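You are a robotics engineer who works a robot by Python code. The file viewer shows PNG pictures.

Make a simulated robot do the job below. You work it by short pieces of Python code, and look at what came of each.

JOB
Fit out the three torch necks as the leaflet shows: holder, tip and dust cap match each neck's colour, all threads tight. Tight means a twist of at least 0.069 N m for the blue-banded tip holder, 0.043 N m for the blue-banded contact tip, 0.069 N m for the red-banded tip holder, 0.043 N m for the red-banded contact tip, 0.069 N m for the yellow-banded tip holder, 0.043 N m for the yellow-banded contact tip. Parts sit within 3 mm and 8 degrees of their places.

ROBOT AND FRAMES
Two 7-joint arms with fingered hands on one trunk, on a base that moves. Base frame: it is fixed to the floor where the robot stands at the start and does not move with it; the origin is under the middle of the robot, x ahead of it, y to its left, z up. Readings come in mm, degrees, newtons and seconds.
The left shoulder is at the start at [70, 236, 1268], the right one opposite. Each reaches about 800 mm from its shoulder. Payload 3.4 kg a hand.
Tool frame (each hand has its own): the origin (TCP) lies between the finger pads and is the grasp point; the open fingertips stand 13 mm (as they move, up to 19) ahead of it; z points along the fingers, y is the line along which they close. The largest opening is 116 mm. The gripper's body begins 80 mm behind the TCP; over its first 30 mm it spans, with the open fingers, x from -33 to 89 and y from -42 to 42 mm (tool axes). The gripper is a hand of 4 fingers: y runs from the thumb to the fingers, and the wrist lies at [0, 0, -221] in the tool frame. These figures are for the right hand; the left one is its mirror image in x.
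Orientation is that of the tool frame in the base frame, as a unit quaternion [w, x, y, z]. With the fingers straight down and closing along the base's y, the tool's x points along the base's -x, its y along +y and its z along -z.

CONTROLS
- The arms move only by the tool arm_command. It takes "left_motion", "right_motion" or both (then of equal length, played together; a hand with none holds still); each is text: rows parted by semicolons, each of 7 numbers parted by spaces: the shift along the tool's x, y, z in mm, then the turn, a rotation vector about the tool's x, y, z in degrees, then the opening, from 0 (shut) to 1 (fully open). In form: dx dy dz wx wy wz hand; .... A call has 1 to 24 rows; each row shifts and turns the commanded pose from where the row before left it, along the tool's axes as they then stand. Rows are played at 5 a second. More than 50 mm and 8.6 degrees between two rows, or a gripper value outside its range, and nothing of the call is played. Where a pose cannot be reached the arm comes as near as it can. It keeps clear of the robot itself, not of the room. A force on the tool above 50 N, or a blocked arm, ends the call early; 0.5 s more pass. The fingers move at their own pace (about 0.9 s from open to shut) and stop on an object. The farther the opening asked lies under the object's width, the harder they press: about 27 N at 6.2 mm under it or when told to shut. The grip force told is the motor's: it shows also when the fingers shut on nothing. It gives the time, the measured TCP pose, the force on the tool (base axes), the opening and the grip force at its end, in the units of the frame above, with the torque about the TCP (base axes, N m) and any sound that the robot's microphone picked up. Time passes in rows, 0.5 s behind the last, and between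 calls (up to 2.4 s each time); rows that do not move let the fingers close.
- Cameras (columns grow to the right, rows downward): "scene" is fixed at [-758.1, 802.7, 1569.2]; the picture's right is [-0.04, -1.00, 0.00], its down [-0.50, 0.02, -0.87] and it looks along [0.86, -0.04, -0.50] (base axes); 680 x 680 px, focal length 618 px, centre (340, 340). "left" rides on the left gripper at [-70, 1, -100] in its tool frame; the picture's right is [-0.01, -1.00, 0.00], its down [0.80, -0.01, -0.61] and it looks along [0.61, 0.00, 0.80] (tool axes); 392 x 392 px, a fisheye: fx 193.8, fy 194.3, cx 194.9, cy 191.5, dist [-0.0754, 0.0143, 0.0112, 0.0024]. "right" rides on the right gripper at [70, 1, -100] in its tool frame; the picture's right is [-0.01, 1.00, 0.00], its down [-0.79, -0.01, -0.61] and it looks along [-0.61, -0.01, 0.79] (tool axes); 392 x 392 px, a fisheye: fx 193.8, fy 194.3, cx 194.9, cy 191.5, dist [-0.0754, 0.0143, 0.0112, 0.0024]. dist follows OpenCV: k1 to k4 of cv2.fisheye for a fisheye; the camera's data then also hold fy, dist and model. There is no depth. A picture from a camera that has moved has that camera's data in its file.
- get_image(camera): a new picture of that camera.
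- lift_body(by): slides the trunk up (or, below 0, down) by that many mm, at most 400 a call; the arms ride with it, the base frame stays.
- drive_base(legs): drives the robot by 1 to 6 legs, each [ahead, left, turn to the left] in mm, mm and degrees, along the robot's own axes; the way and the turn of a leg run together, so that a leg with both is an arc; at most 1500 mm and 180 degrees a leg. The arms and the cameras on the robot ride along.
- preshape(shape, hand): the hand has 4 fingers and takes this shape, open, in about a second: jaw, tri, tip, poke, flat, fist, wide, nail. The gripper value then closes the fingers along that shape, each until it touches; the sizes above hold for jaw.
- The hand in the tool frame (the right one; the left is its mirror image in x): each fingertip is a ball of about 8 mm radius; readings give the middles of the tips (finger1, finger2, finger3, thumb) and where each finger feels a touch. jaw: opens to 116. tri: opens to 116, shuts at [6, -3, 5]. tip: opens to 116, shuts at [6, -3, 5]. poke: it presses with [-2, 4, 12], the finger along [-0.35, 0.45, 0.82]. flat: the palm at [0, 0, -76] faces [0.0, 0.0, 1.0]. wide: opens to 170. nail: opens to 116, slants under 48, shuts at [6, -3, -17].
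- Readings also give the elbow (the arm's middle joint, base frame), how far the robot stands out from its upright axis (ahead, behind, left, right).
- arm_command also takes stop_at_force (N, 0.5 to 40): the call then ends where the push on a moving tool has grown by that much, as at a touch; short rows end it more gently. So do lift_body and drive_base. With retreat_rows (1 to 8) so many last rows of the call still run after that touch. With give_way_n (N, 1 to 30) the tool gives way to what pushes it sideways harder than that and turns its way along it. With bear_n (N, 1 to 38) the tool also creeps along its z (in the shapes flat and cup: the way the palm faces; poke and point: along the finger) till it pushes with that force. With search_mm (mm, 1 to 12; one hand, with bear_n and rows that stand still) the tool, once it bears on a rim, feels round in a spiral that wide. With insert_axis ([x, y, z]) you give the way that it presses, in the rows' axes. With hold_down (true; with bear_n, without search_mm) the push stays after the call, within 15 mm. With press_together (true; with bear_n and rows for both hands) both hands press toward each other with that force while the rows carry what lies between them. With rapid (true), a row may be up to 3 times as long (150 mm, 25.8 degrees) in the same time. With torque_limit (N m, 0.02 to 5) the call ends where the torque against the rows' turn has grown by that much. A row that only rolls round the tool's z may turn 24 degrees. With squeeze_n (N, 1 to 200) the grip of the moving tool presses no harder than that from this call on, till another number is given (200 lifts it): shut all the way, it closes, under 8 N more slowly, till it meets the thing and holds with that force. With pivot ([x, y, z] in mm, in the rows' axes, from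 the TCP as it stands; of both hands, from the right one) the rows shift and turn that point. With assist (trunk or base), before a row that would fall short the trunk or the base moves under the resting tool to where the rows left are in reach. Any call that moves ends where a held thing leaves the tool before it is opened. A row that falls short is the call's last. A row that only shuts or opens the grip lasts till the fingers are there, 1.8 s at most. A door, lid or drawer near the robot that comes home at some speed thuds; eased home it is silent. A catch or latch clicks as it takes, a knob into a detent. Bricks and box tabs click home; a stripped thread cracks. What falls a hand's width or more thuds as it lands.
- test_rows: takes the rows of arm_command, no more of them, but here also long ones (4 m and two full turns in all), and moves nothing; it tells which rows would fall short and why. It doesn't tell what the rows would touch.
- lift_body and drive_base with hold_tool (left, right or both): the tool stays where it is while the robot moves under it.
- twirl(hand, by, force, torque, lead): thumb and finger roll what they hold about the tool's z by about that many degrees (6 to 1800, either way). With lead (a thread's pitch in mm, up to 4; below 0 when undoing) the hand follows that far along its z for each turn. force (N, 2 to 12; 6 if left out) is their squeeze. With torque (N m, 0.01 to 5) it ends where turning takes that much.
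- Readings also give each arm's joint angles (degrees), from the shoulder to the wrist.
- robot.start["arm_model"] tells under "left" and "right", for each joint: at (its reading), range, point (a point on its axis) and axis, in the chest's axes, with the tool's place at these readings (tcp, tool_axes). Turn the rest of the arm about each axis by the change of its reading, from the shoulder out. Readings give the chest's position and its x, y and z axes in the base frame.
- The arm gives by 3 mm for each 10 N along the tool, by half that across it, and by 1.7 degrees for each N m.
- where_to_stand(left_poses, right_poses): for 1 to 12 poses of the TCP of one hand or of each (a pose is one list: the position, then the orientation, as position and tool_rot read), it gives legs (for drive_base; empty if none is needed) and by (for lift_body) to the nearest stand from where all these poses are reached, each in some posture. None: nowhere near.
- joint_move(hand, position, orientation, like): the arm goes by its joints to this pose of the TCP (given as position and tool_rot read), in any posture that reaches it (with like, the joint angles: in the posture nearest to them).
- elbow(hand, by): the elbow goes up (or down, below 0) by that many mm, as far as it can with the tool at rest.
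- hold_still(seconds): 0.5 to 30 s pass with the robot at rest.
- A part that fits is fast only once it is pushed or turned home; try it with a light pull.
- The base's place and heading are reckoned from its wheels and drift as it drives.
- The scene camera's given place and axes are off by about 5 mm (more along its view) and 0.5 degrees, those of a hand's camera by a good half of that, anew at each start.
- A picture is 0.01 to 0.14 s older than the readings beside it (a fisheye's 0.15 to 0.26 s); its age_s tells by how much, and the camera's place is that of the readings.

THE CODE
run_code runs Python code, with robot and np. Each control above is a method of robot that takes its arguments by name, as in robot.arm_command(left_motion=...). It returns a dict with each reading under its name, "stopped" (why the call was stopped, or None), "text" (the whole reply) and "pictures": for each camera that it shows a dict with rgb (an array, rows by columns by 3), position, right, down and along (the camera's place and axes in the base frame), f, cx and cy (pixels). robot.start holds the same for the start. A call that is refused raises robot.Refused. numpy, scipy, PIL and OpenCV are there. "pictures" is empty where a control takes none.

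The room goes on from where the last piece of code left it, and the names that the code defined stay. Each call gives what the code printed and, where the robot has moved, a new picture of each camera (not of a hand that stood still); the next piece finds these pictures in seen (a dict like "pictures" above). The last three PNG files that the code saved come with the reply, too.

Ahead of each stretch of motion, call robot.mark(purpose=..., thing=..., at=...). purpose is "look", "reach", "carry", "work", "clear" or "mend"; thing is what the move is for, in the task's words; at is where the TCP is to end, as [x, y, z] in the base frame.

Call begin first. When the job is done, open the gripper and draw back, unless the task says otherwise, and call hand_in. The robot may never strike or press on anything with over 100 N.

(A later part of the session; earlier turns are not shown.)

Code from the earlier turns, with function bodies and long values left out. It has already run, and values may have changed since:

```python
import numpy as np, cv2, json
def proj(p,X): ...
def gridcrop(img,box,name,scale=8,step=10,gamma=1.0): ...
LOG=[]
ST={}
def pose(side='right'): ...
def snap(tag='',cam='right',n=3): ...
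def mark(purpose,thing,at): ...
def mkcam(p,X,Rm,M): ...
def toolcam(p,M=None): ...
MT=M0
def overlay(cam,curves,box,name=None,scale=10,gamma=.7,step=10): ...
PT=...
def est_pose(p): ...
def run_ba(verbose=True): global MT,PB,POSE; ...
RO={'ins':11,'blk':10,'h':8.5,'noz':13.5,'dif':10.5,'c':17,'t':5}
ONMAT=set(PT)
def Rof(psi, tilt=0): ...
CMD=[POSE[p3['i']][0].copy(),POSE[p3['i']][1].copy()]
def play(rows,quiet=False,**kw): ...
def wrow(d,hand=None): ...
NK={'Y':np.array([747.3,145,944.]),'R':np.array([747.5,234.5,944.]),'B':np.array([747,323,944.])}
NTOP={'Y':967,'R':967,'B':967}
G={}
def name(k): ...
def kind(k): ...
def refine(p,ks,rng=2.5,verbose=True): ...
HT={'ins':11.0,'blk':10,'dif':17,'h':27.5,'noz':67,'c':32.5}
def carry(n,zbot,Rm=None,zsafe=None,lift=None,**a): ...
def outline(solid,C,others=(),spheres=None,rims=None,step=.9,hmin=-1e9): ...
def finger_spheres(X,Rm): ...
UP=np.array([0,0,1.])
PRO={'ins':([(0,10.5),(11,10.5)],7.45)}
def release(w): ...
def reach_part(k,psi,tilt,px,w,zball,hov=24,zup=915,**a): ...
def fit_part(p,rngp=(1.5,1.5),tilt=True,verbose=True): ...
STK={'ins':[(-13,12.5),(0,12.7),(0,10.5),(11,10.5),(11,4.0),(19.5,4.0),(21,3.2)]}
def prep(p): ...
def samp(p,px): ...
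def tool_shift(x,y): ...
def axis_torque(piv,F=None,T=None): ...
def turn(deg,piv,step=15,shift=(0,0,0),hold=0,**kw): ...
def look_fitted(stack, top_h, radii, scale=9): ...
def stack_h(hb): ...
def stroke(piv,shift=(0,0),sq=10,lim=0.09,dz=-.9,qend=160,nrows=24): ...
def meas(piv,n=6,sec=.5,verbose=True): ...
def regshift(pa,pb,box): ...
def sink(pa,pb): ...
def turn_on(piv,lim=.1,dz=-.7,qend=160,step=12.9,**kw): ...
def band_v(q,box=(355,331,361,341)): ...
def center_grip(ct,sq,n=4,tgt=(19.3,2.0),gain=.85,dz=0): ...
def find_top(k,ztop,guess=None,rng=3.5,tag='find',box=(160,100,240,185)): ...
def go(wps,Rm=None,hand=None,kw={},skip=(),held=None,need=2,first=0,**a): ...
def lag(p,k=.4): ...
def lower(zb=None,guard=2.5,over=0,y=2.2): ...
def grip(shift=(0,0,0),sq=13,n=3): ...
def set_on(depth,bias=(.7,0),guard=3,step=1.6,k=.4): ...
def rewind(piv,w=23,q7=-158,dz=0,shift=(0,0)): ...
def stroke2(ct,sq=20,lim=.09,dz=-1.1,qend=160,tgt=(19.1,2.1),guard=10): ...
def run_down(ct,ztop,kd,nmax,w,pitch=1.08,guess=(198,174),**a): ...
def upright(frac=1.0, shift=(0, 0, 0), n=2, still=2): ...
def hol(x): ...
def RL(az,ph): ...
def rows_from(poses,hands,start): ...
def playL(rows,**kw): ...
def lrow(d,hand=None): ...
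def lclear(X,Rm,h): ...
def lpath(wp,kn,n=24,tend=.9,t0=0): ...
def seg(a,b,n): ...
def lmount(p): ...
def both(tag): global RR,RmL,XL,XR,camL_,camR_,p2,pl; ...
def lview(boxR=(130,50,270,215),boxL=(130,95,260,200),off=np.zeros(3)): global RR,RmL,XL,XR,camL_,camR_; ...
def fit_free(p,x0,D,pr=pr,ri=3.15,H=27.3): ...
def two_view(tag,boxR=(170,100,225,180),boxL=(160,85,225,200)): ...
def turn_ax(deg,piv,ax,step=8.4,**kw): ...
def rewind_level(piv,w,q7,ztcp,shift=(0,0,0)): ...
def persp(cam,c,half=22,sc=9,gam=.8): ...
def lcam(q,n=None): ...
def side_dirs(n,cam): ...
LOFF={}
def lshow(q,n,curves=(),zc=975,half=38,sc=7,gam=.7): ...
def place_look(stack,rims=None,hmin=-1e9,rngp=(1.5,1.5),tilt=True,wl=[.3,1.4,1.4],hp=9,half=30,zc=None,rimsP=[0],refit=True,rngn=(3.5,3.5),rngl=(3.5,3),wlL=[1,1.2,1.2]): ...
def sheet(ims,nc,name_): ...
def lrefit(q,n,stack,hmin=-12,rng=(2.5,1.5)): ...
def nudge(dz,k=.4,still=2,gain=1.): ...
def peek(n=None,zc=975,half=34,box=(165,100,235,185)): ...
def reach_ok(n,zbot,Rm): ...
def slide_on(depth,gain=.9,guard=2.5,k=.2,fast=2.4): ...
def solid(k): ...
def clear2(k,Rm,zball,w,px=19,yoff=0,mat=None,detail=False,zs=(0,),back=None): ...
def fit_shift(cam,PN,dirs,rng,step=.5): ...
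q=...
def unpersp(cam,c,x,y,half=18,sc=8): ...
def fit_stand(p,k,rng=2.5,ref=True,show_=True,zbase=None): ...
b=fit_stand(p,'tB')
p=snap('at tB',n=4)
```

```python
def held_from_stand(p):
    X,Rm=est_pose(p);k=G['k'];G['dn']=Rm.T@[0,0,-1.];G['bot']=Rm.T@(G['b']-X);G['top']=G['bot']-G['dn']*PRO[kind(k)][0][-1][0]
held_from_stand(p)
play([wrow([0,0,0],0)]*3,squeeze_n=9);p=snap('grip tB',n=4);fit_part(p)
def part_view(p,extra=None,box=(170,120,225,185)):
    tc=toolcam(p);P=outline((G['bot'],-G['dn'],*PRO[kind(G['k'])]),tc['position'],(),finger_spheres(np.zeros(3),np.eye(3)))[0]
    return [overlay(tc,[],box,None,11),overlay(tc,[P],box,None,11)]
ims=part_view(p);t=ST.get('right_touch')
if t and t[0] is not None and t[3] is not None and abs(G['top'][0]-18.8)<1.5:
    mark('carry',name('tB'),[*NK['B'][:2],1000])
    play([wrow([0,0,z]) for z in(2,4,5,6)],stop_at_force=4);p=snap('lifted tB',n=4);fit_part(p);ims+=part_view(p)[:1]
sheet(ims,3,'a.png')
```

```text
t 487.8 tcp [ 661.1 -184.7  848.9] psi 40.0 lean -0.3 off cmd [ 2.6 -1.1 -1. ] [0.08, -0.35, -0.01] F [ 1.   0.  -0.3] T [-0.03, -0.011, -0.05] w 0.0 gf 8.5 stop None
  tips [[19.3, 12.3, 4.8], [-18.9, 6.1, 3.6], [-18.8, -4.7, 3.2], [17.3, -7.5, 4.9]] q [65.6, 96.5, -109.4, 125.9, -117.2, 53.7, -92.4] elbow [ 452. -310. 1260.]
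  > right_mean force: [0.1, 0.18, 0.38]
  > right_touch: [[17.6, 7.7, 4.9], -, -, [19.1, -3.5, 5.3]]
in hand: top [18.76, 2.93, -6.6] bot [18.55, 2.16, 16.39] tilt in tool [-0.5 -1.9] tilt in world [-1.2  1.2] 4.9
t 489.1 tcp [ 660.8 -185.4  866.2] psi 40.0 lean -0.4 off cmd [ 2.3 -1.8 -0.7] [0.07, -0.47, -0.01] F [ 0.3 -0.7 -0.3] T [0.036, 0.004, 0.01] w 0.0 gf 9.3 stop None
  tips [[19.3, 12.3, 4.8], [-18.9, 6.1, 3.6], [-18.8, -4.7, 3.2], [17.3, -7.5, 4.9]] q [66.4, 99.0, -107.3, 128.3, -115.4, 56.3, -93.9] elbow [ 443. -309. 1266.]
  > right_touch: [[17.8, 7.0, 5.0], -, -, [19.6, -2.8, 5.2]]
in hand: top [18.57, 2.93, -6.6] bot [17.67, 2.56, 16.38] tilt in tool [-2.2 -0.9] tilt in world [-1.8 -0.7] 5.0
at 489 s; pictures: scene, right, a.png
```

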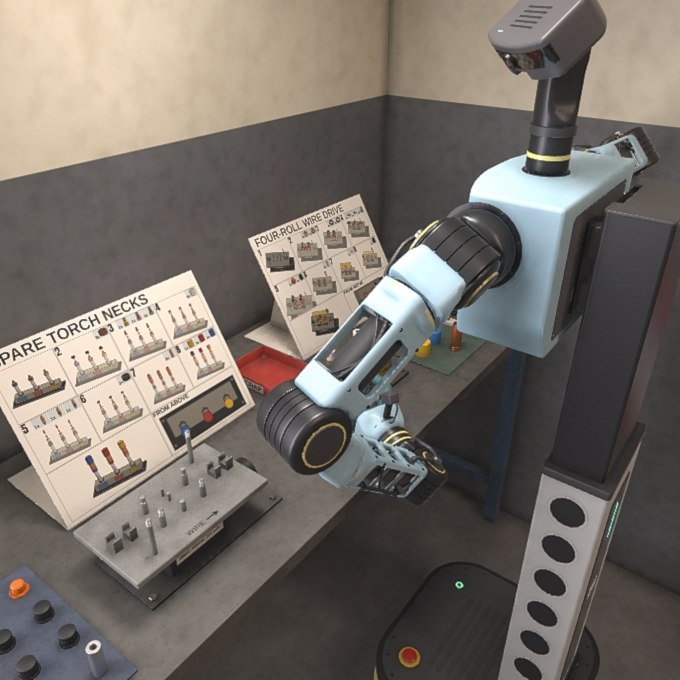

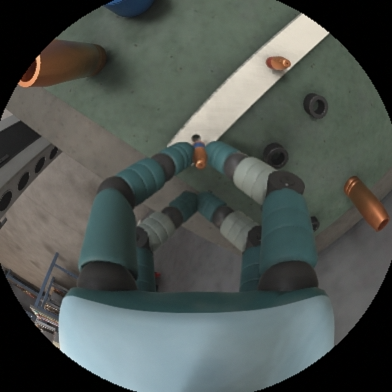

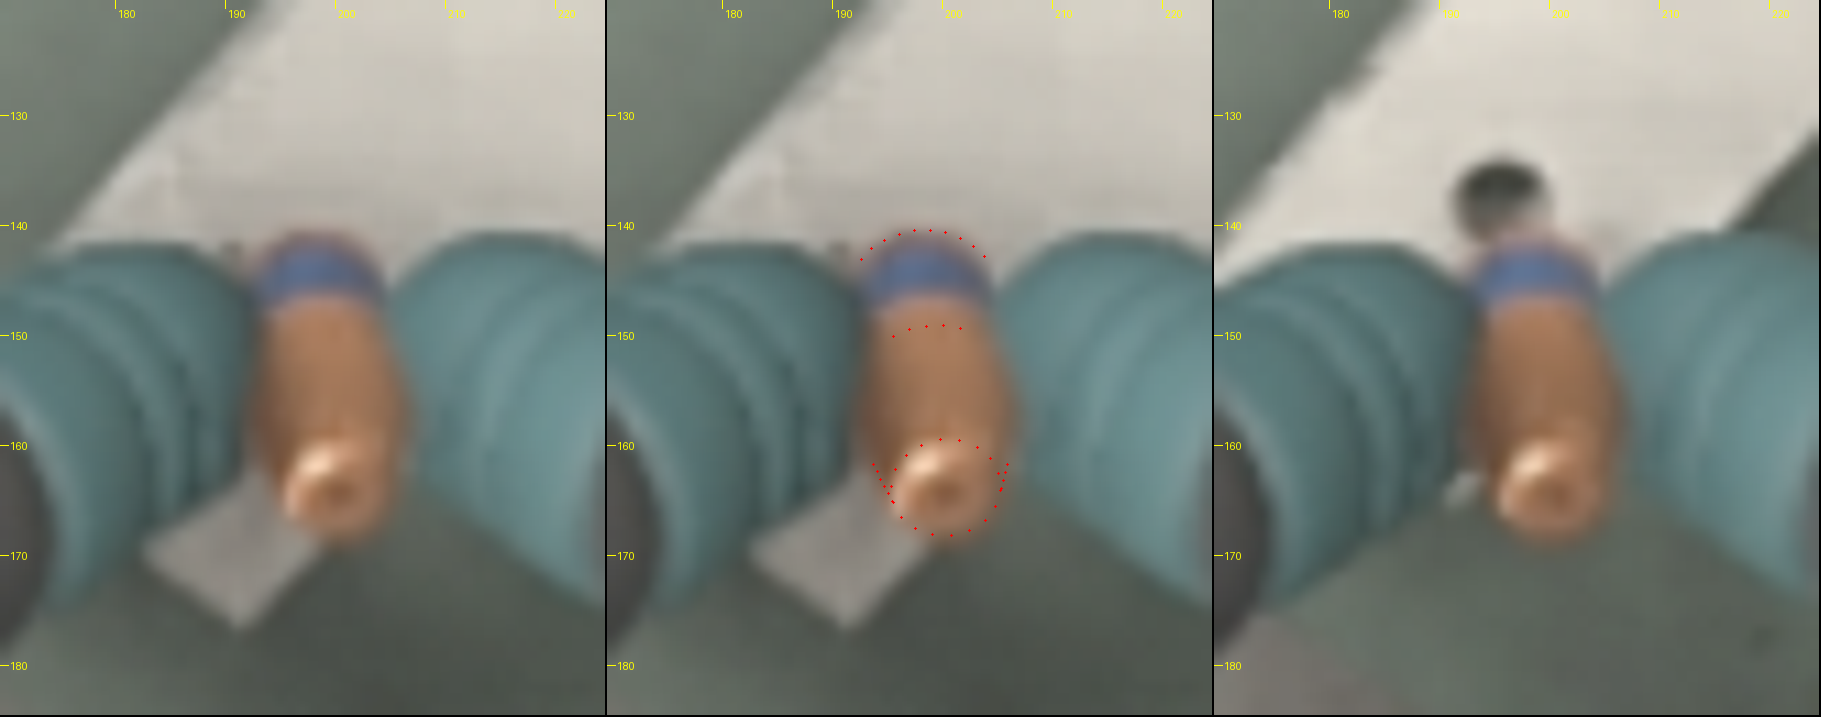

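```python
STK['dif']=[(-12,12.8),(0,13.),(0,10.4),(11,10.4),(11,8.1),(20.5,8.1),(20.5,9.5),(37.3,9.5),(37.3,5.2),(38.7,5.2)]
carry('B',997,Rm=Rof(472),lift=935,zsafe=1018,turn=(.1,.92))
p=snap('hover tB B',n=4);q=snap('side tB B','left',8);prep(q);lrefit(q,'B',STK['dif']);fit_part(p)
sheet([np.array(gridcrop(p['rgb'],(170,100,225,180),None,9,10,.7)),lshow(q,'B',[],997,30,12)],2,'a.png')
```

```text
right hand would fall short: row 6 (row 6: joint 4 at its end (1 is at the shoulder); short by 33.0 mm and 5.0 degrees; another posture of the arm reaches the last pose; with assist the robot looks for a place from which the rows are in reach)
right fingertips at the last pose, as now bent (base frame): [[226.0, 795.0, 1007.0], [261.0, 777.0, 1008.0], [258.0, 767.0, 1008.0], [221.0, 775.0, 1007.0]]
Traceback (most recent call last):
  File "code173", line 2, in <module>
    carry('B',997,Rm=Rof(472),lift=935,zsafe=1018,turn=(.1,.92))
    ~~~~~^^^^^^^^^^^^^^^^^^^^^^^^^^^^^^^^^^^^^^^^^^^^^^^^^^^^^^^
  File "code42", line 20, in carry
    go(wps,Rm,held=held,skip=(),need=-3,**a)
    ~~^^^^^^^^^^^^^^^^^^^^^^^^^^^^^^^^^^^^^^
  File "code89", line 7, in go
    if not tr.startswith('every row is in reach'): print(tr);raise RuntimeError('reach')
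                                                             ^^^^^^^^^^^^^^^^^^^^^^^^^^^
RuntimeError: reach
at 489 s; pictures: scene
```

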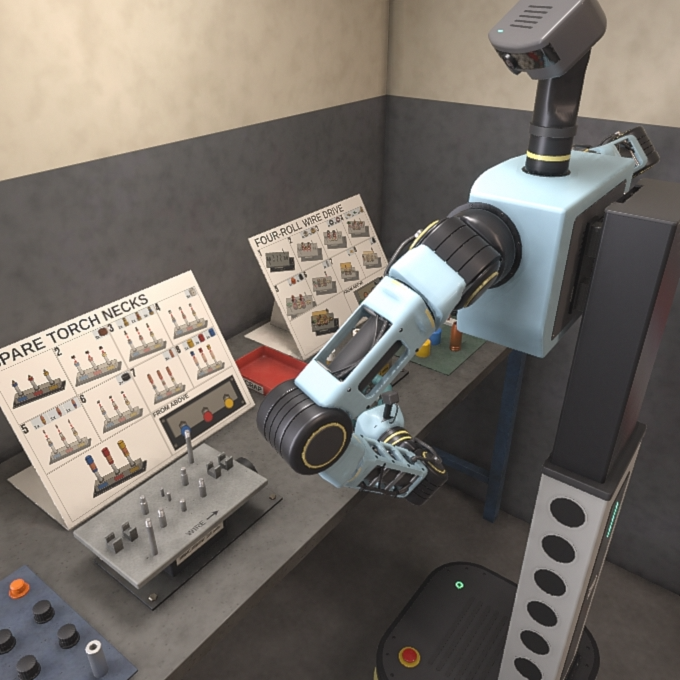

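```python
def carry(n,zbot,Rm=None,zsafe=None,lift=None,**a):
    k=G['k'];G['n']=n;Rm=CMD[1] if Rm is None else Rm;ONMAT.discard(k)
    Xh=np.array([*NK[n][:2],zbot])-Rm@G['bot'];mark('carry',name(k),Xh-[0,0,12])
    zb0=(CMD[0]+CMD[1]@G['bot'])[2];z1=CMD[0][2]+((lift or 925)-zb0)
    zs=max(NTOP.values())+22 if zsafe is None else zsafe
    top=Xh+[0,0,max(zs-zbot,12)];wps=[np.array([CMD[0][0],CMD[0][1],z1])]
    f=(90-CMD[0][1])/(top[1]-CMD[0][1]);m=CMD[0]+(top-CMD[0])*f;m[2]=top[2]+4;m[0]=max(m[0],735)
    if CMD[0][1]<-110 and CMD[0][0]<715:
        g=(-70-CMD[0][1])/(90-CMD[0][1]);wps.append(np.array([730,-70,z1+(m[2]-z1)*g]))
    if top[1]-90>60: wps.append(m)
    wps+=[top,Xh];r_=RO[kind(k)];held=np.r_[G['bot']-G['dn']*r_*.7,r_]
    a.setdefault('v0',6);a.setdefault('v1',8);a.setdefault('turn',(.15,.9));a.setdefault('rad',30)
    go(wps,Rm,held=held,skip=(),need=-3,**a)
carry('B',997,Rm=Rof(472),lift=925,zsafe=1018,turn=(.1,.92))
p=snap('hover tB B',n=4);q=snap('side tB B','left',8);prep(q);lrefit(q,'B',STK['dif']);fit_part(p)
sheet([np.array(gridcrop(p['rgb'],(170,100,225,180),None,9,10,.7)),lshow(q,'B',[],997,30,12)],2,'a.png')
```

```text
rows 17 clear 11.6 ('B', 16)
t 493.9 tcp [ 754.2  307.2 1012.5] psi 112.0 lean 0.1 off cmd [ 0.7 -1.6 -0.9] [-0.04, -0.16, 0.01] F [ 0.7  0.3 -0.8] T [0.041, -0.018, -0.02] w 0.0 gf 8.9 stop None
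  tips [[19.3, 10.6, 4.5], [-18.9, 6.1, 3.6], [-18.8, -4.7, 3.2], [17.3, -7.5, 4.9]] q [85.6, -1.8, -92.4, 90.4, -94.7, 87.7, -109.8] elbow [ 733.   -1. 1249.]
  > right_mean force: [-0.01, 0.08, 0.06]
  > right_touch: [[18.8, 6.4, 4.4], -, -, [19.2, -3.2, 5.4]]
left refit 0.16 0.07 -0.45
in hand: top [19.07, 3.03, -6.6] bot [18.7, 2.41, 16.39] tilt in tool [-0.9 -1.6] tilt in world [-0.9 -1.4] 4.7
at 494 s; pictures: scene, right, a.png
```

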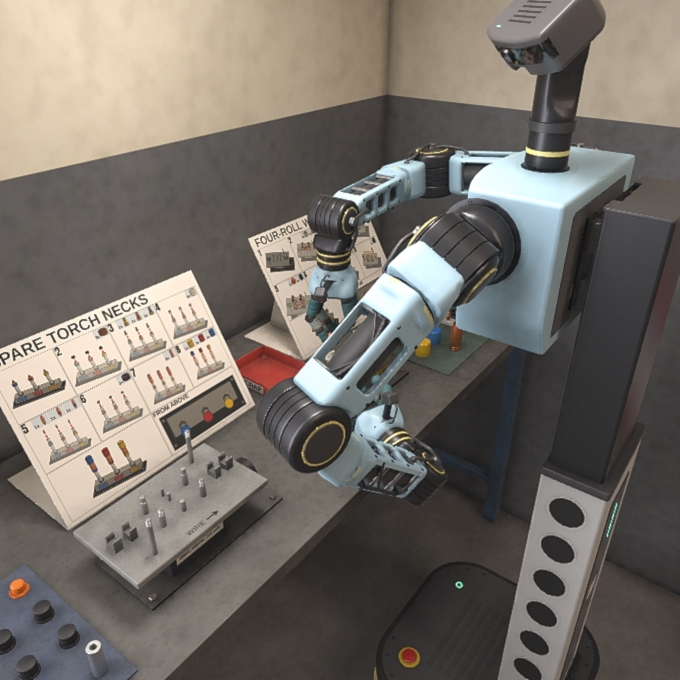

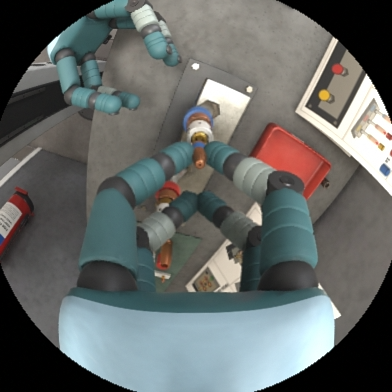

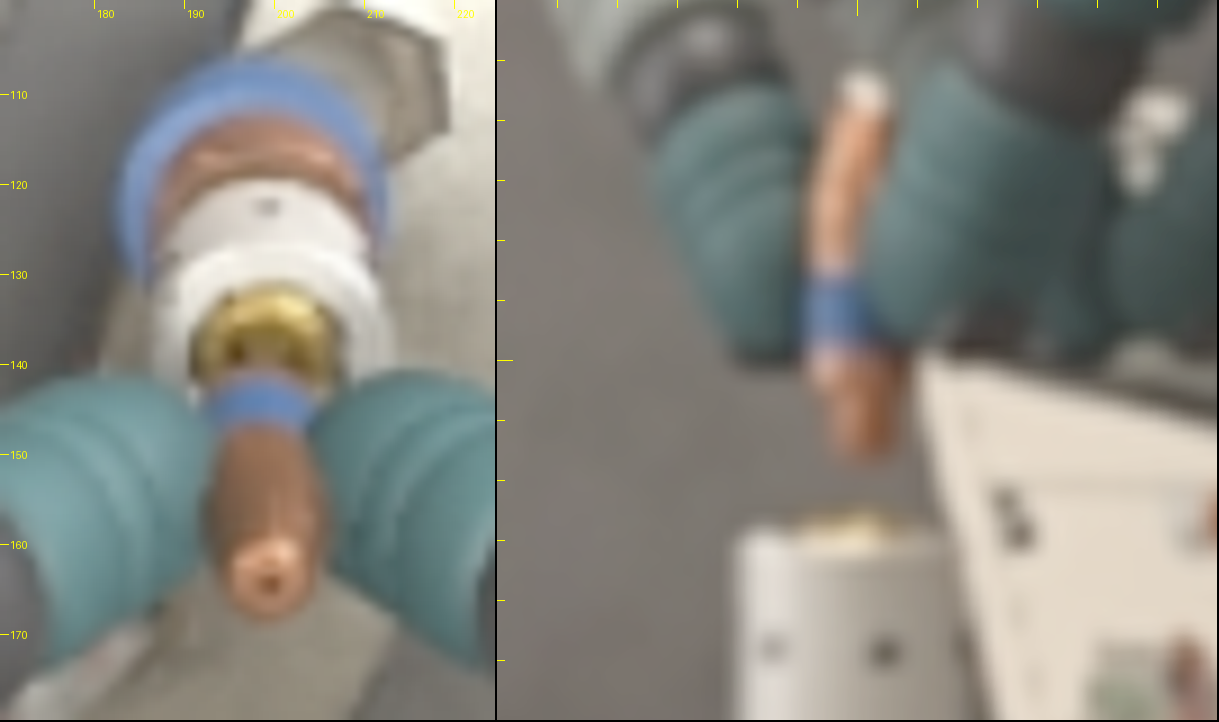

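```python
TIPFULL=[(-6,2.6),(0,2.85),(0,4.5),(13.5,4.5),(23,2.7)]
def tip_look(new=True,pq=None,zfix=None):
    k,n=G['k'],G['n']
    p,q=(snap('hover %s %s'%(k,n),n=5),snap('side %s %s'%(k,n),'left',10)) if pq is None else pq
    prep(p);prep(q);lrefit(q,n,STK['dif']);fit_part(p,(1,1))
    X,Rm=est_pose(p);cam=mkcam(p,X,Rm,MT);C=cam['position'];cam['wl']=[.5,1.3,1.3];sp=finger_spheres(X,Rm)
    ex_=Rm[:,0]-UP*Rm[2,0];ex_/=np.linalg.norm(ex_);ey_=np.cross(-UP,ex_)
    b=X+Rm@G['bot'];up=-Rm@G['dn'];part=(b,up,TIPFULL,0);nk=(NK[n].copy(),UP,STK['dif'],0)
    QN=outline(nk,C,[part],sp,[2,6,8]);d2,s2=fit_shift(cam,QN,[ex_,ey_],(3.5,3.5));nk=(nk[0]+d2,)+nk[1:]
    hs=(nk[0],UP,[(37.3,5.45),(38.7,5.2)],3.3);QH=outline(hs,C,[part],sp,[0],step=.4);d4,s4=fit_shift(cam,QH,[ex_,ey_],(1,1));hb=nk[0]+d4
    end=b-up*6;eR=hb-end
    cl=lcam(q,n);cl['wl']=[.5,1.4,1.4];al,lf=side_dirs(n,cl);sh=(NK[n]-hb)*[1,1,0];pL=(b+sh,up,TIPFULL,0)
    P,N=outline(pL,cl['position'],[(NK[n],UP,STK['dif'],0)],None,[0],step=.4);m=(P-pL[0])@up<1.5
    d3,s3=fit_shift(cl,(P[m],N[m]),[lf,UP],(2,2) if zfix is None else (2,0));eL=(NK[n]-(end+sh)-d3)@lf
    dz=d3[2] if zfix is None else zfix
    v=end-C;slope=-(v@ex_)/abs(v[2]);ex_corr=eR@ex_-dz*slope
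    wL={'B':.3,'R':.45,'Y':.7}[n];A=np.array([ex_[:2]/.6,ey_[:2]/.3,lf[:2]/wL]);e=np.linalg.lstsq(A,np.array([ex_corr/.6,eR@ey_/.3,eL/wL]),rcond=None)[0]
    G.update(err=np.r_[e,0],p=p,q=q,zend=end[2]+dz,lf=lf,eL=eL,eR=(ex_corr,eR@ey_))
    print('right: stack',(nk[0]-NK[n])[:2],'bore +',d4[:2],'err x %.2f (corr %.2f) y %.2f'%(eR@ex_,ex_corr,eR@ey_),'| left: err %.2f (right says %.2f) dz %.2f score %.1f'%(eL,(ex_*ex_corr+ey_*(eR@ey_))@lf,d3[2],s3),'| stub end z %.1f'%G['zend'],'| joint',e.round(2),'tool',(e@ex_[:2]).round(2),(e@ey_[:2]).round(2))
    box=(178,112,220,172);PN=outline(part,C,(),sp)[0]
    side=np.vstack([lshow(q,n,[],990,15,12),lshow(q,n,[P[m]+d3,outline((NK[n],UP,STK['dif'],0),cl['position'],step=1.,hmin=25)[0]],990,15,12)])
    sheet([overlay(cam,[],box,None,12,.7),overlay(cam,[PN,QN[0]+d2,QH[0]+d4],box,None,12,.7),side],3,'a.png')
tip_look(pq=(p,q))
```

```text
left refit 0.45 0.0 -0.45
in hand: top [19.09, 3.05, -6.6] bot [18.68, 2.46, 16.39] tilt in tool [-1.  -1.5] tilt in world [-0.8 -1.5] 4.8
right: stack [-0.1 -0.3] bore + [-0.1 -0.2] err x 0.21 (corr 0.35) y 0.62 | left: err 0.55 (right says 0.68) dz -0.32 score 4.8 | stub end z 990.4 | joint [0.5 0.4] tool 0.24 0.59
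at 494 s; pictures: a.png
```

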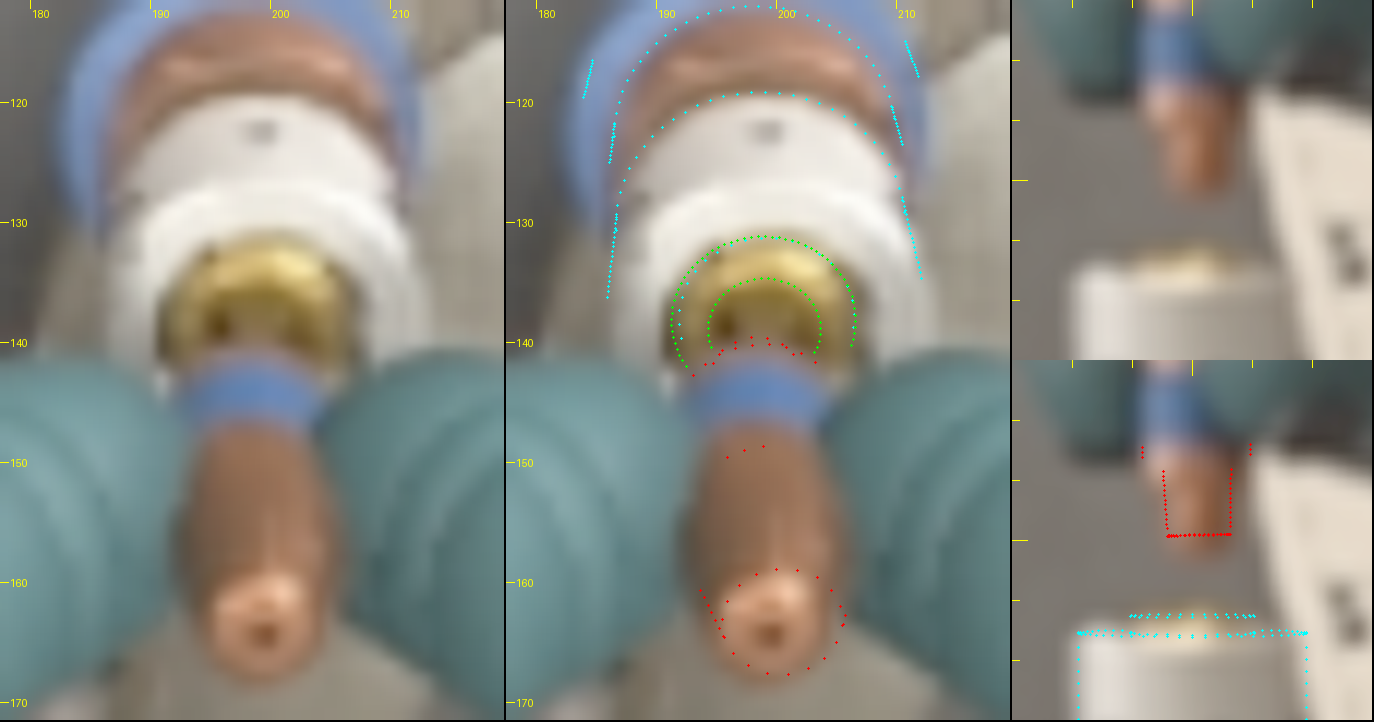

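```python
G['bot']=G['bot']+G['dn']*1.5;G['top']=G['top']+G['dn']*1.5
e=tool_shift(.7,.6)+lag(G['p'],.25)*[1,1,0]
play([wrow(e+[0,0,-1]),wrow([0,0,-1.5]),wrow([0,0,0]),wrow([0,0,0])],stop_at_force=2,quiet=True)
G['bot'][0]-=.65;G['top'][0]-=.65
tip_look()
```

```text
lag [-0.2 -1.7 -0.2]
left refit 0.43 0.06 -0.46
in hand: top [18.23, 2.99, -5.1] bot [20.03, 2.76, 17.83] tilt in tool [ 4.5 -0.6] tilt in world [-2.   3.9] 5.4
right: stack [0.3 0.3] bore + [-0.2 -0. ] err x -2.13 (corr -2.53) y -0.01 | left: err -0.27 (right says -1.79) dz 0.98 score 4.7 | stub end z 987.0 | joint [ 0.8 -1.1] tool -1.29 0.3
at 495 s; pictures: scene, right, a.png
```

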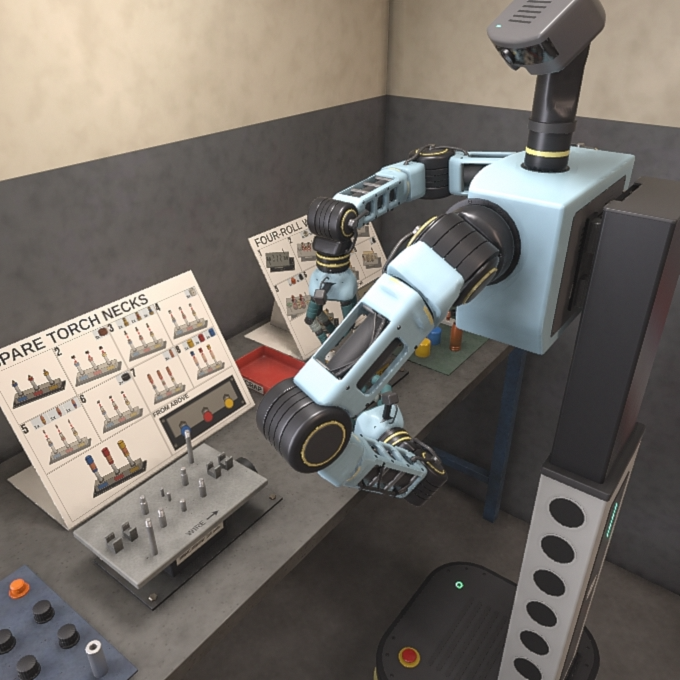

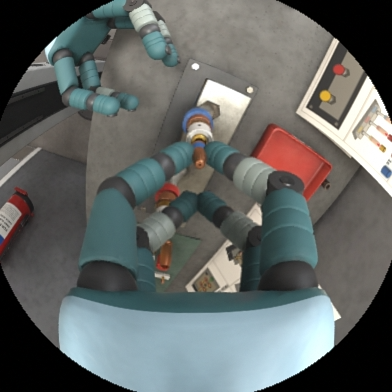

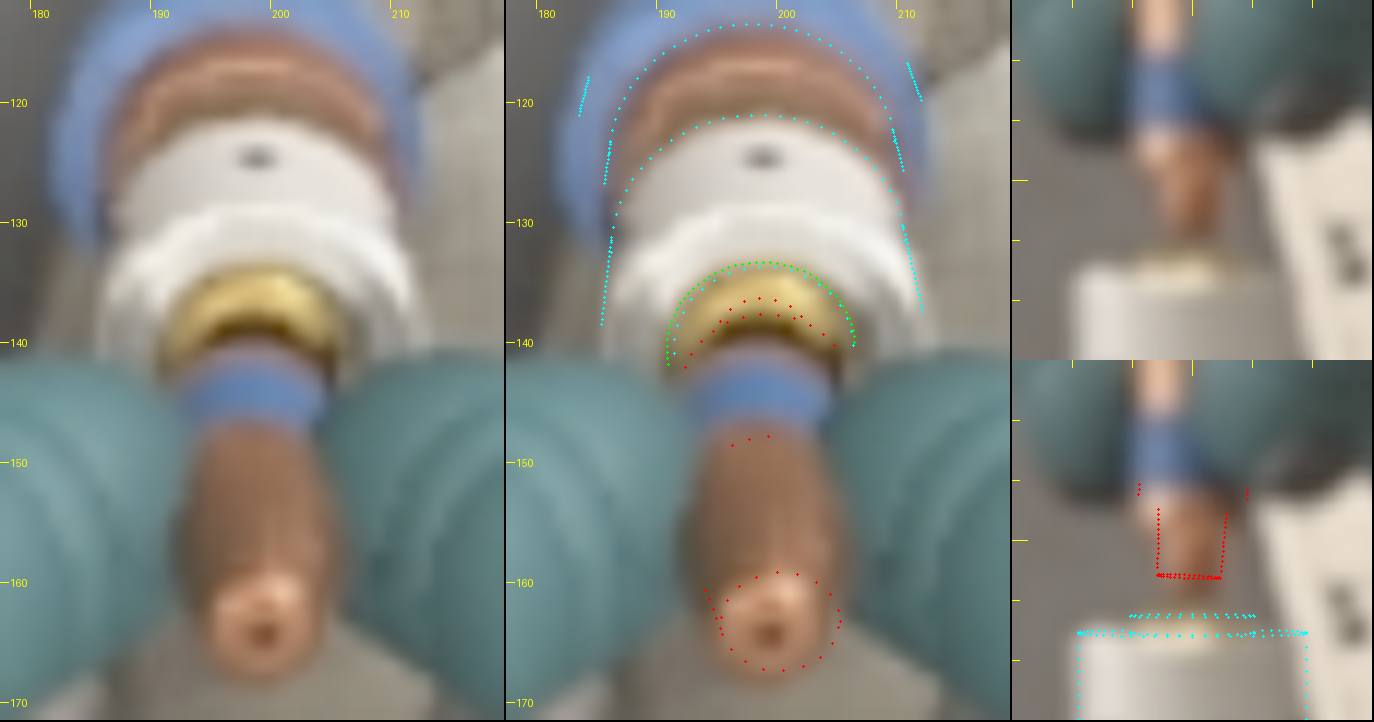

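```python
G['top']=np.array([18.44,3.05,-5.1]);G['bot']=np.array([18.05,2.46,17.9]);G['dn']=(G['bot']-G['top'])/np.linalg.norm(G['bot']-G['top'])
z0=pose()[0][2];r=play([wrow(tool_shift(.2,0)+[0,0,-.8])]+[wrow([0,0,-.9])]*7,stop_at_force=2);print('sank',z0-pose()[0][2])
p,q=peek(zc=990,half=24,box=(172,110,226,178))
```

```text
(cmd was [ 753.6  308.2 1003.6] )
t 496.6 tcp [ 753.9  308.4 1004.8] psi 111.9 lean 0.1 off cmd [0. 0. 0.] [0.02, -0.26, -0.11] F [ 1.2  0.2 -0.1] T [0.008, 0.006, -0.03] w 0.0 gf 9.2 stop stopped in row 6 (right hand): the force on the tool changed by as much as was asked; the commanded pose now lies on the row's line, as far along as the tool got
  tips [[18.7, 12.4, 5.1], [-18.9, 6.1, 3.6], [-18.8, -4.7, 3.2], [17.3, -7.5, 4.9]] q [85.0, -2.0, -93.1, 90.1, -95.3, 87.0, -109.8] elbow [ 734.    2. 1247.]
  > right_touch: [[18.3, 7.7, 5.3], -, -, [20.0, -3.0, 5.4]]
  > stopped in row 6 (right hand): the force on the tool changed by as much as was asked; the commanded pose now lies on the row's line, as far along as the tool got
sank 4.600000000000023
at 497 s; pictures: scene, right, a.png
```

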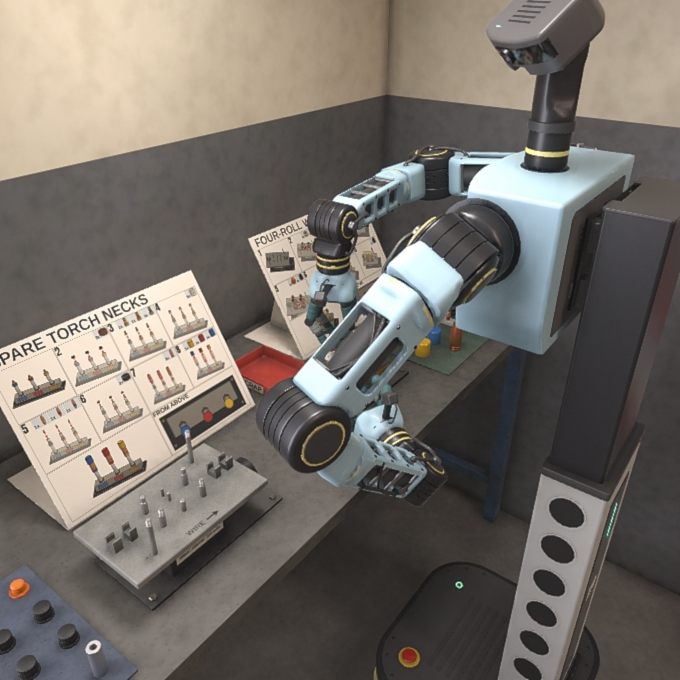

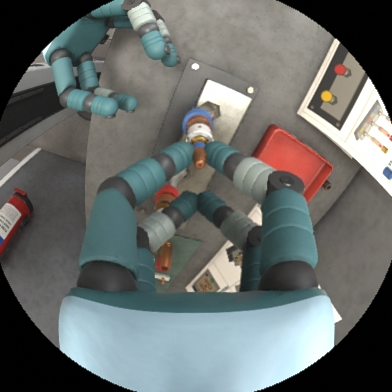

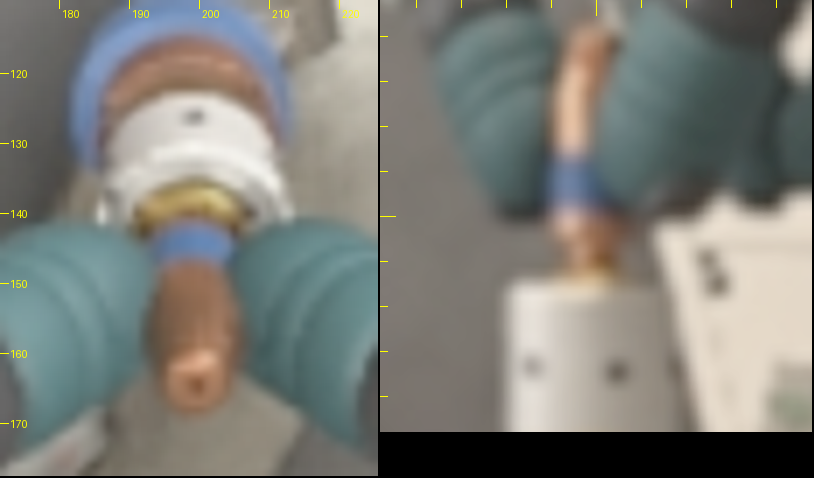

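```python
mark('work',name('tB'),CMD[0]);PIV=np.array([18.6,2.4,12.])
r=turn(130,PIV,step=8.5,bear_n=2.5,squeeze_n=9)
t=ST.get('right_touch')
if not r['stopped'] and t and t[0] is not None and t[3] is not None: r=turn(135,PIV,step=8.5,bear_n=2.5,squeeze_n=9)
p,q=peek(zc=990,half=24,box=(172,110,226,178))
```

```text
(cmd was [ 732.2  334.6 1004.8] )
t 500.4 tcp [ 732.2  334.  1004.7] psi 342.1 lean -0.2 off cmd [0. 0. 0.] [-0.32, -0.06, 0.13] F [ 1.5 -3.6  1.4] T [-0.032, -0.04, -0.06] w 0.0 gf 9.2 stop None
  tips [[18.7, 12.4, 5.1], [-18.9, 6.1, 3.6], [-18.8, -4.7, 3.2], [17.3, -7.5, 4.9]] q [81.4, -7.7, -90.8, 87.3, -98.7, 90.4, 22.6] elbow [ 727.   30. 1231.]
  > right_touch: [[17.9, 7.3, 5.0], -, -, [19.2, -2.9, 4.6]]
  axis at [749.1 325.9 992.8] part bottom z 986.9 torque about axis -0.012 F tool [ 2.5  2.9 -1.4]
  (cmd was [ 766.8  332.3 1004.7] )
t 504.2 tcp [ 766.6  331.9 1002.6] psi 207.3 lean -0.1 off cmd [0. 0. 0.] [-0.25, -0.07, 0.32] F [-0.6  0.4  2.2] T [-0.01, 0.044, -0.01] w 0.0 gf 8.7 stop None
  tips [[19.6, 10.5, 4.8], [-18.9, 6.1, 3.6], [-18.8, -4.7, 3.2], [18.6, -9.3, 4.9]] q [76.6, -7.8, -85.4, 80.8, -104.3, 94.2, 150.0] elbow [ 719.   30. 1211.]
  > right_touch: [[17.8, 6.3, 5.6], -, -, [18.8, -2.9, 4.8]]
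  axis at [749.  325.5 990.6] part bottom z 984.7 torque about axis 0.001 F tool [ 0.3  0.6 -2.2]
at 504 s; pictures: scene, right, a.png
```

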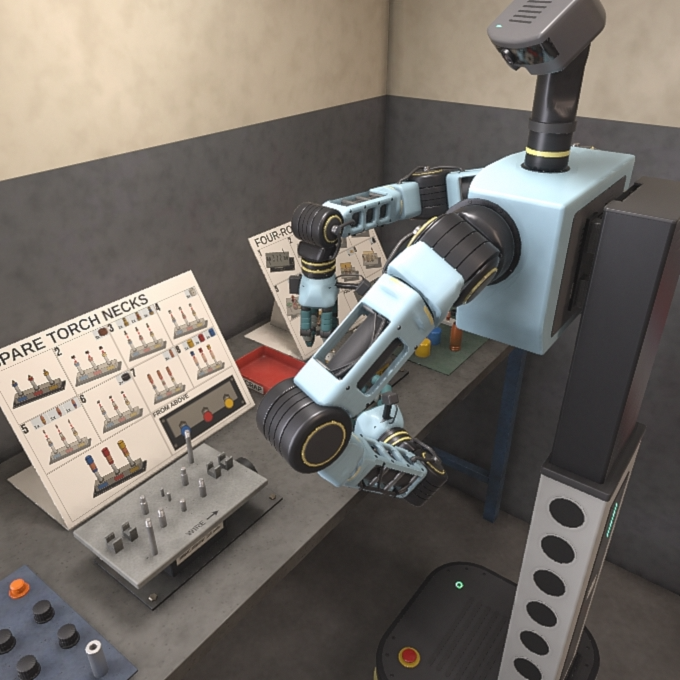

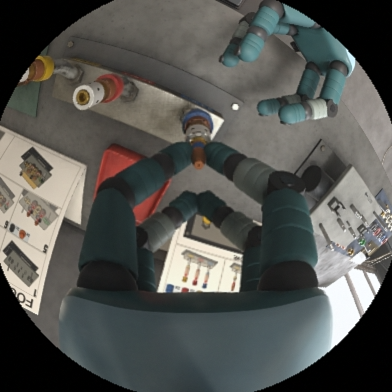

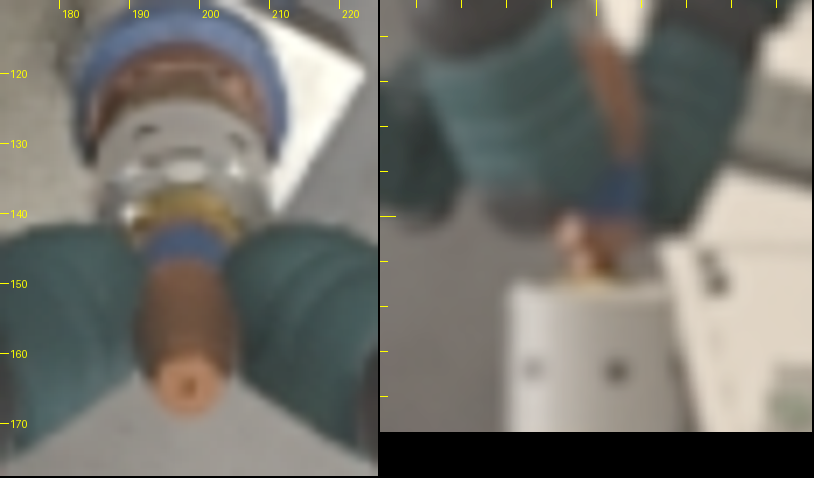

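```python
def stack_t(zsh):
    h=zsh-945;return STK['dif']+[(38.7,2.85),(h,2.85),(h,4.5),(h+13.5,4.5),(h+23,2.7)]
def find_axis(zsh,rng=3,side=True,tag='axis'):
    n=G['n'];p=snap(tag,n=4);prep(p);X,Rm=est_pose(p);cam=mkcam(p,X,Rm,MT);cam['wl']=[.5,1.3,1.3];sp=finger_spheres(X,Rm)
    b=NK[n].copy();dirs=[np.array([1.,0,0]),np.array([0,1.,0])];st=stack_t(zsh)
    Q=outline((b,UP,st,0),cam['position'],(),sp,[2,6,12,14],step=.7);d2,s2=fit_shift(cam,Q,dirs,(rng,rng));b=b+d2
    Q=outline((b,UP,st,0),cam['position'],(),sp,[12,14],step=.4,hmin=39);d3,s3=fit_shift(cam,Q,dirs,(.5,.5));b=b+d3
    zp=(X+Rm@[19,0,4.5])[2];ct=Rm.T@(np.array([*b[:2],zp])-X);G['ct']=ct;G['p']=p
    print('axis',b[:2],'(tip vs stack',d3[:2],') in tool',ct[:2].round(2).tolist(),'%.1f %.1f'%(s2,s3),'pinch %.1f above shoulder'%(zp-zsh),'tcp z %.1f'%X[2])
    ims=[overlay(cam,[outline((b,UP,st,0),cam['position'],(),sp,[2,6,12,14])[0]],(165,110,230,185),None,8)]
    if side:
        q=snap('side '+tag,'left',6);prep(q);ims.append(lshow(q,n,[],993,25,12))
    sheet(ims,2,'a.png');return ct
zsh=986.5
rewind(PIV,w=18,dz=-.6);ct=find_axis(zsh)
```

```text
rewound: tcp [ 765.8  315.6 1002.6] off cmd [ 1.  -0.1  0.6] q7 -155.5 F [-0.1  0.6 -0.4] None
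axis [751.3 324.9] (tip vs stack [ 0.6 -0.3] ) in tool [17.35, 2.86] 5.2 5.3 pinch 12.0 above shoulder tcp z 1003.0
at 510 s; pictures: scene, right, a.png
```

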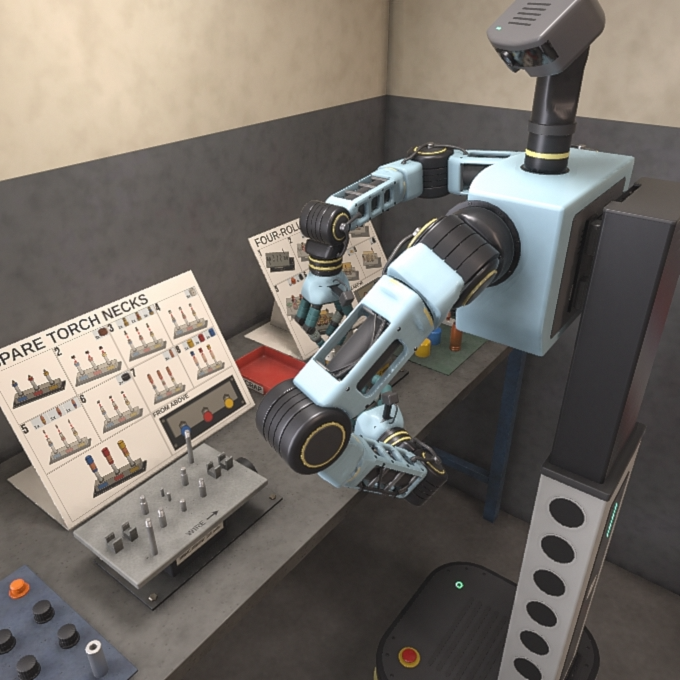

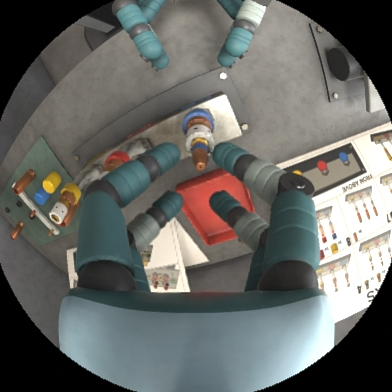

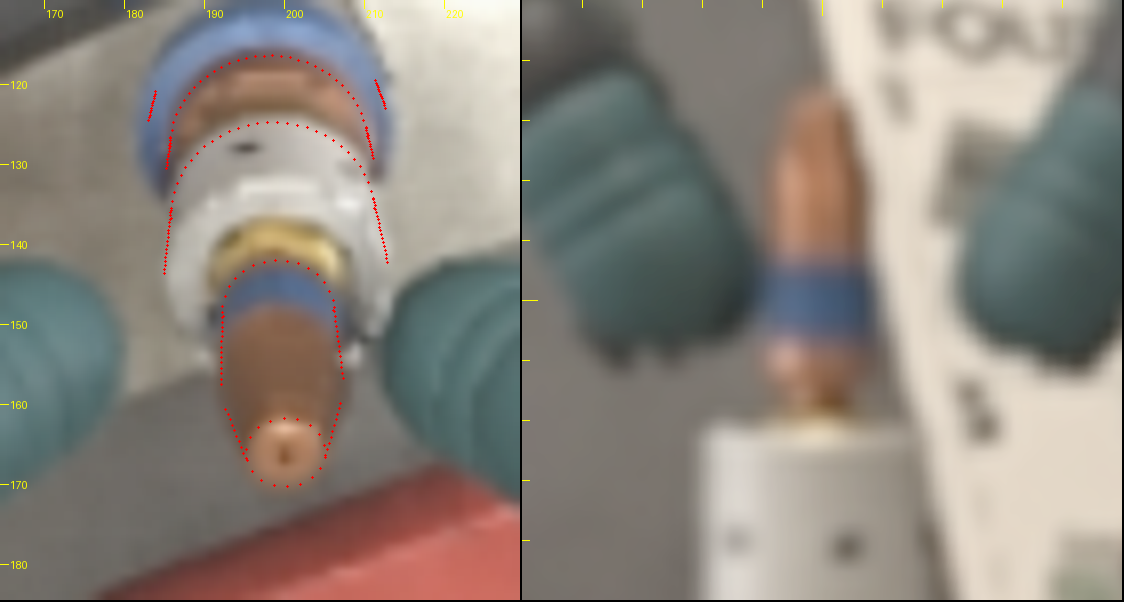

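```python
PRO['t']=([(0,4.5),(14,4.5),(24.2,2.7)],0);HT['t']=24.2;TIPFULL=[(-6,2.4),(-5,2.8),(0,2.85),(0,4.5),(14,4.5),(24.2,2.7)]
def stack_t(zsh):
    h=zsh-945;return STK['dif']+[(38.7,2.85),(h,2.85),(h,4.5),(h+14,4.5),(h+24.2,2.7)]
def tip_height(q,n,z0,rng=1.5):
    # band edges and nose in the side view, against the diffuser's top
    prep(q);lrefit(q,n,STK['dif']);cl=lcam(q,n);al,lf=side_dirs(n,cl);c=np.array([*NK[n][:2],0.])
    zs=np.arange(975,1016,.1);P=c-al*3.5+zs[:,None]*UP;v=np.mean([samp(cl,proj(cl,P+lf*o)) for o in(-1.5,0,1.5)],0)
    return zs,v
r=stroke2(np.array([17.9,2.86]),sq=13,lim=.08,dz=-.85,qend=156,tgt=(18.7,2.4),guard=8)
if not r['stopped']:
    rewind(G['piv'],w=18);zsh=985.2;ct=find_axis(zsh)
```

```text
gripped: gf 13.2 touch [[19.3, 7.8, 3.7], None, None, [18.3, -2.5, 5.2]] F tool [-0.1 -1.7 -0.1]
t 517.3 tcp [ 768.3  331.6 1002.6] psi 203.7 lean 0.1 off cmd [0.5 0.8 1.5] [-0.03, -0.11, 0.15] F [ 0.3 -2.1 -0.7] T [0.023, -0.059, 0.05] w 0.6 gf 13.2 stop None
  tips [[18.0, 12.7, 5.2], [-18.7, 4.8, 4.0], [-19.5, -5.1, 4.4], [18.3, -6.7, 5.7]] q [77.0, -7.2, -86.1, 81.4, -103.9, 93.3, 153.9] elbow [ 721.   29. 1213.]
  > right_touch: [[19.2, 7.9, 5.4], -, -, [17.9, -2.2, 5.6]]
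  piv [18.6  2.6 10. ] axis at [750.3 326.6 992.6] torque about axis 0.011 F tool [ 0.6 -2.   0.7]
rewound: tcp [ 766.2  315.8 1004.1] off cmd [0.7 0.  3. ] q7 -155.7 F [ 0.4 -0.6  0.1] None
axis [751. 326.] (tip vs stack [ 0.3 -0.4] ) in tool [17.22, 2.73] 5.2 5.3 pinch 14.6 above shoulder tcp z 1004.3
at 523 s; pictures: scene, a.png
```

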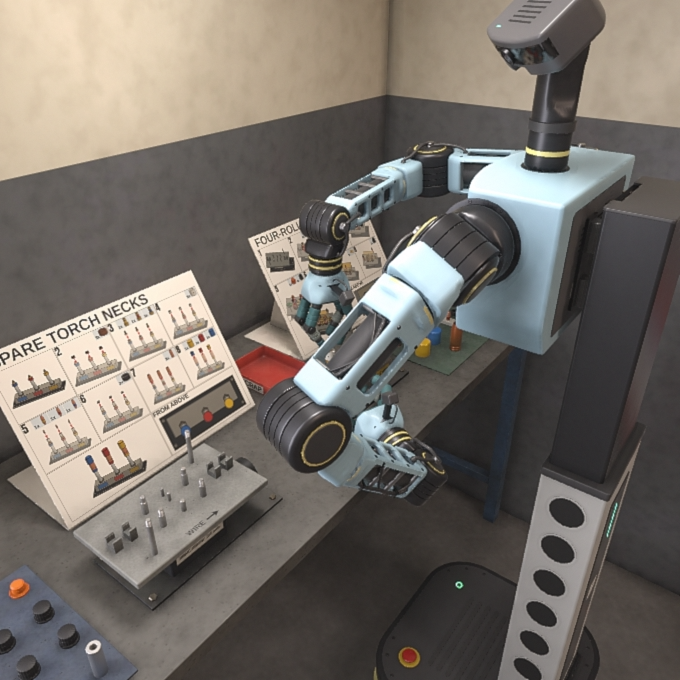

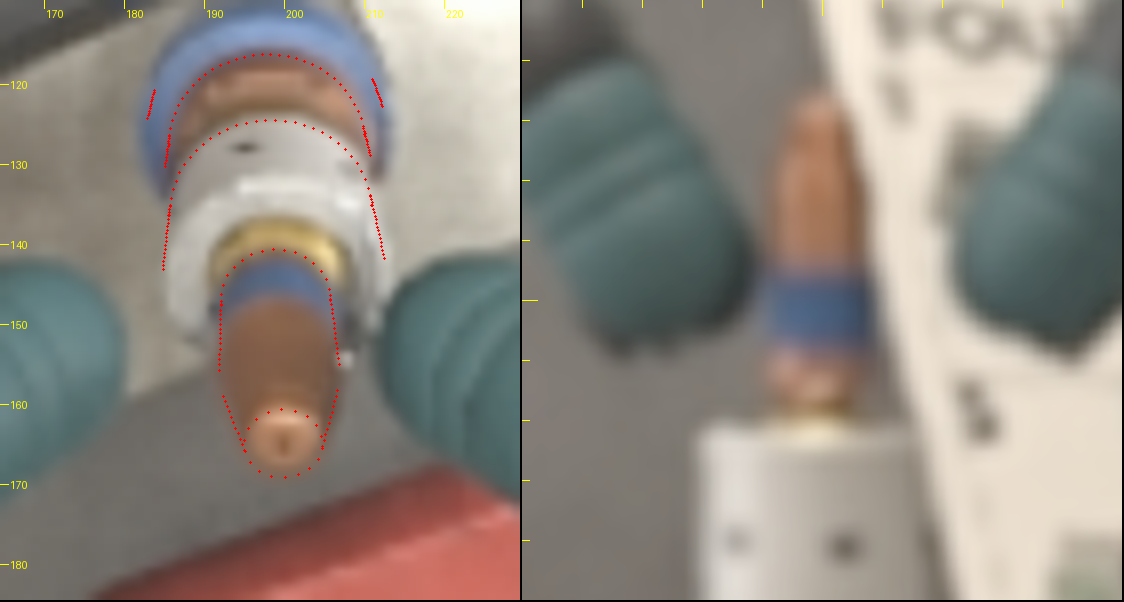

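```python
def band_z(q,n):
    zs,v=tip_height(q,n,0);v=np.array(v).reshape(len(zs),-1);b=v[:,2]
    m=(zs>986)&(zs<999);i=np.argmin(np.where(m,b,1e9));lo=b[i];hi=np.median(b[(zs>999)&(zs<1003)]);th=(lo+hi)/2
    up=zs[i+np.argmax(b[i:]>th)];dn=zs[i-np.argmax(b[:i+1][::-1]>th)];return round(dn,2),round(up,2)
sides=[q for q in LOG if q['cam']=='left' and q['tag'] in('side axis','peek side')][-4:]
for q in sides: print(q['tag'],band_z(q,'B'),LOFF['B'])
sheet([lshow(q,'B',[],988,12,22,.9) for q in sides[-2:]],2,'a.png')
```

```text
left refit 0.5 0.14 -0.4
peek side (np.float64(990.6), np.float64(996.6)) [-0.9 -2.1 -0.8]
left refit 0.27 -0.03 -0.41
peek side (np.float64(989.9), np.float64(995.6)) [-0.9 -2.2 -0.8]
left refit 0.54 0.13 -0.43
side axis (np.float64(988.8), np.float64(996.1)) [-0.9 -2.1 -0.7]
left refit 0.51 -0.03 -0.42
side axis (np.float64(988.1), np.float64(995.3)) [-0.9 -2.1 -0.7]
at 523 s; pictures: a.png
```

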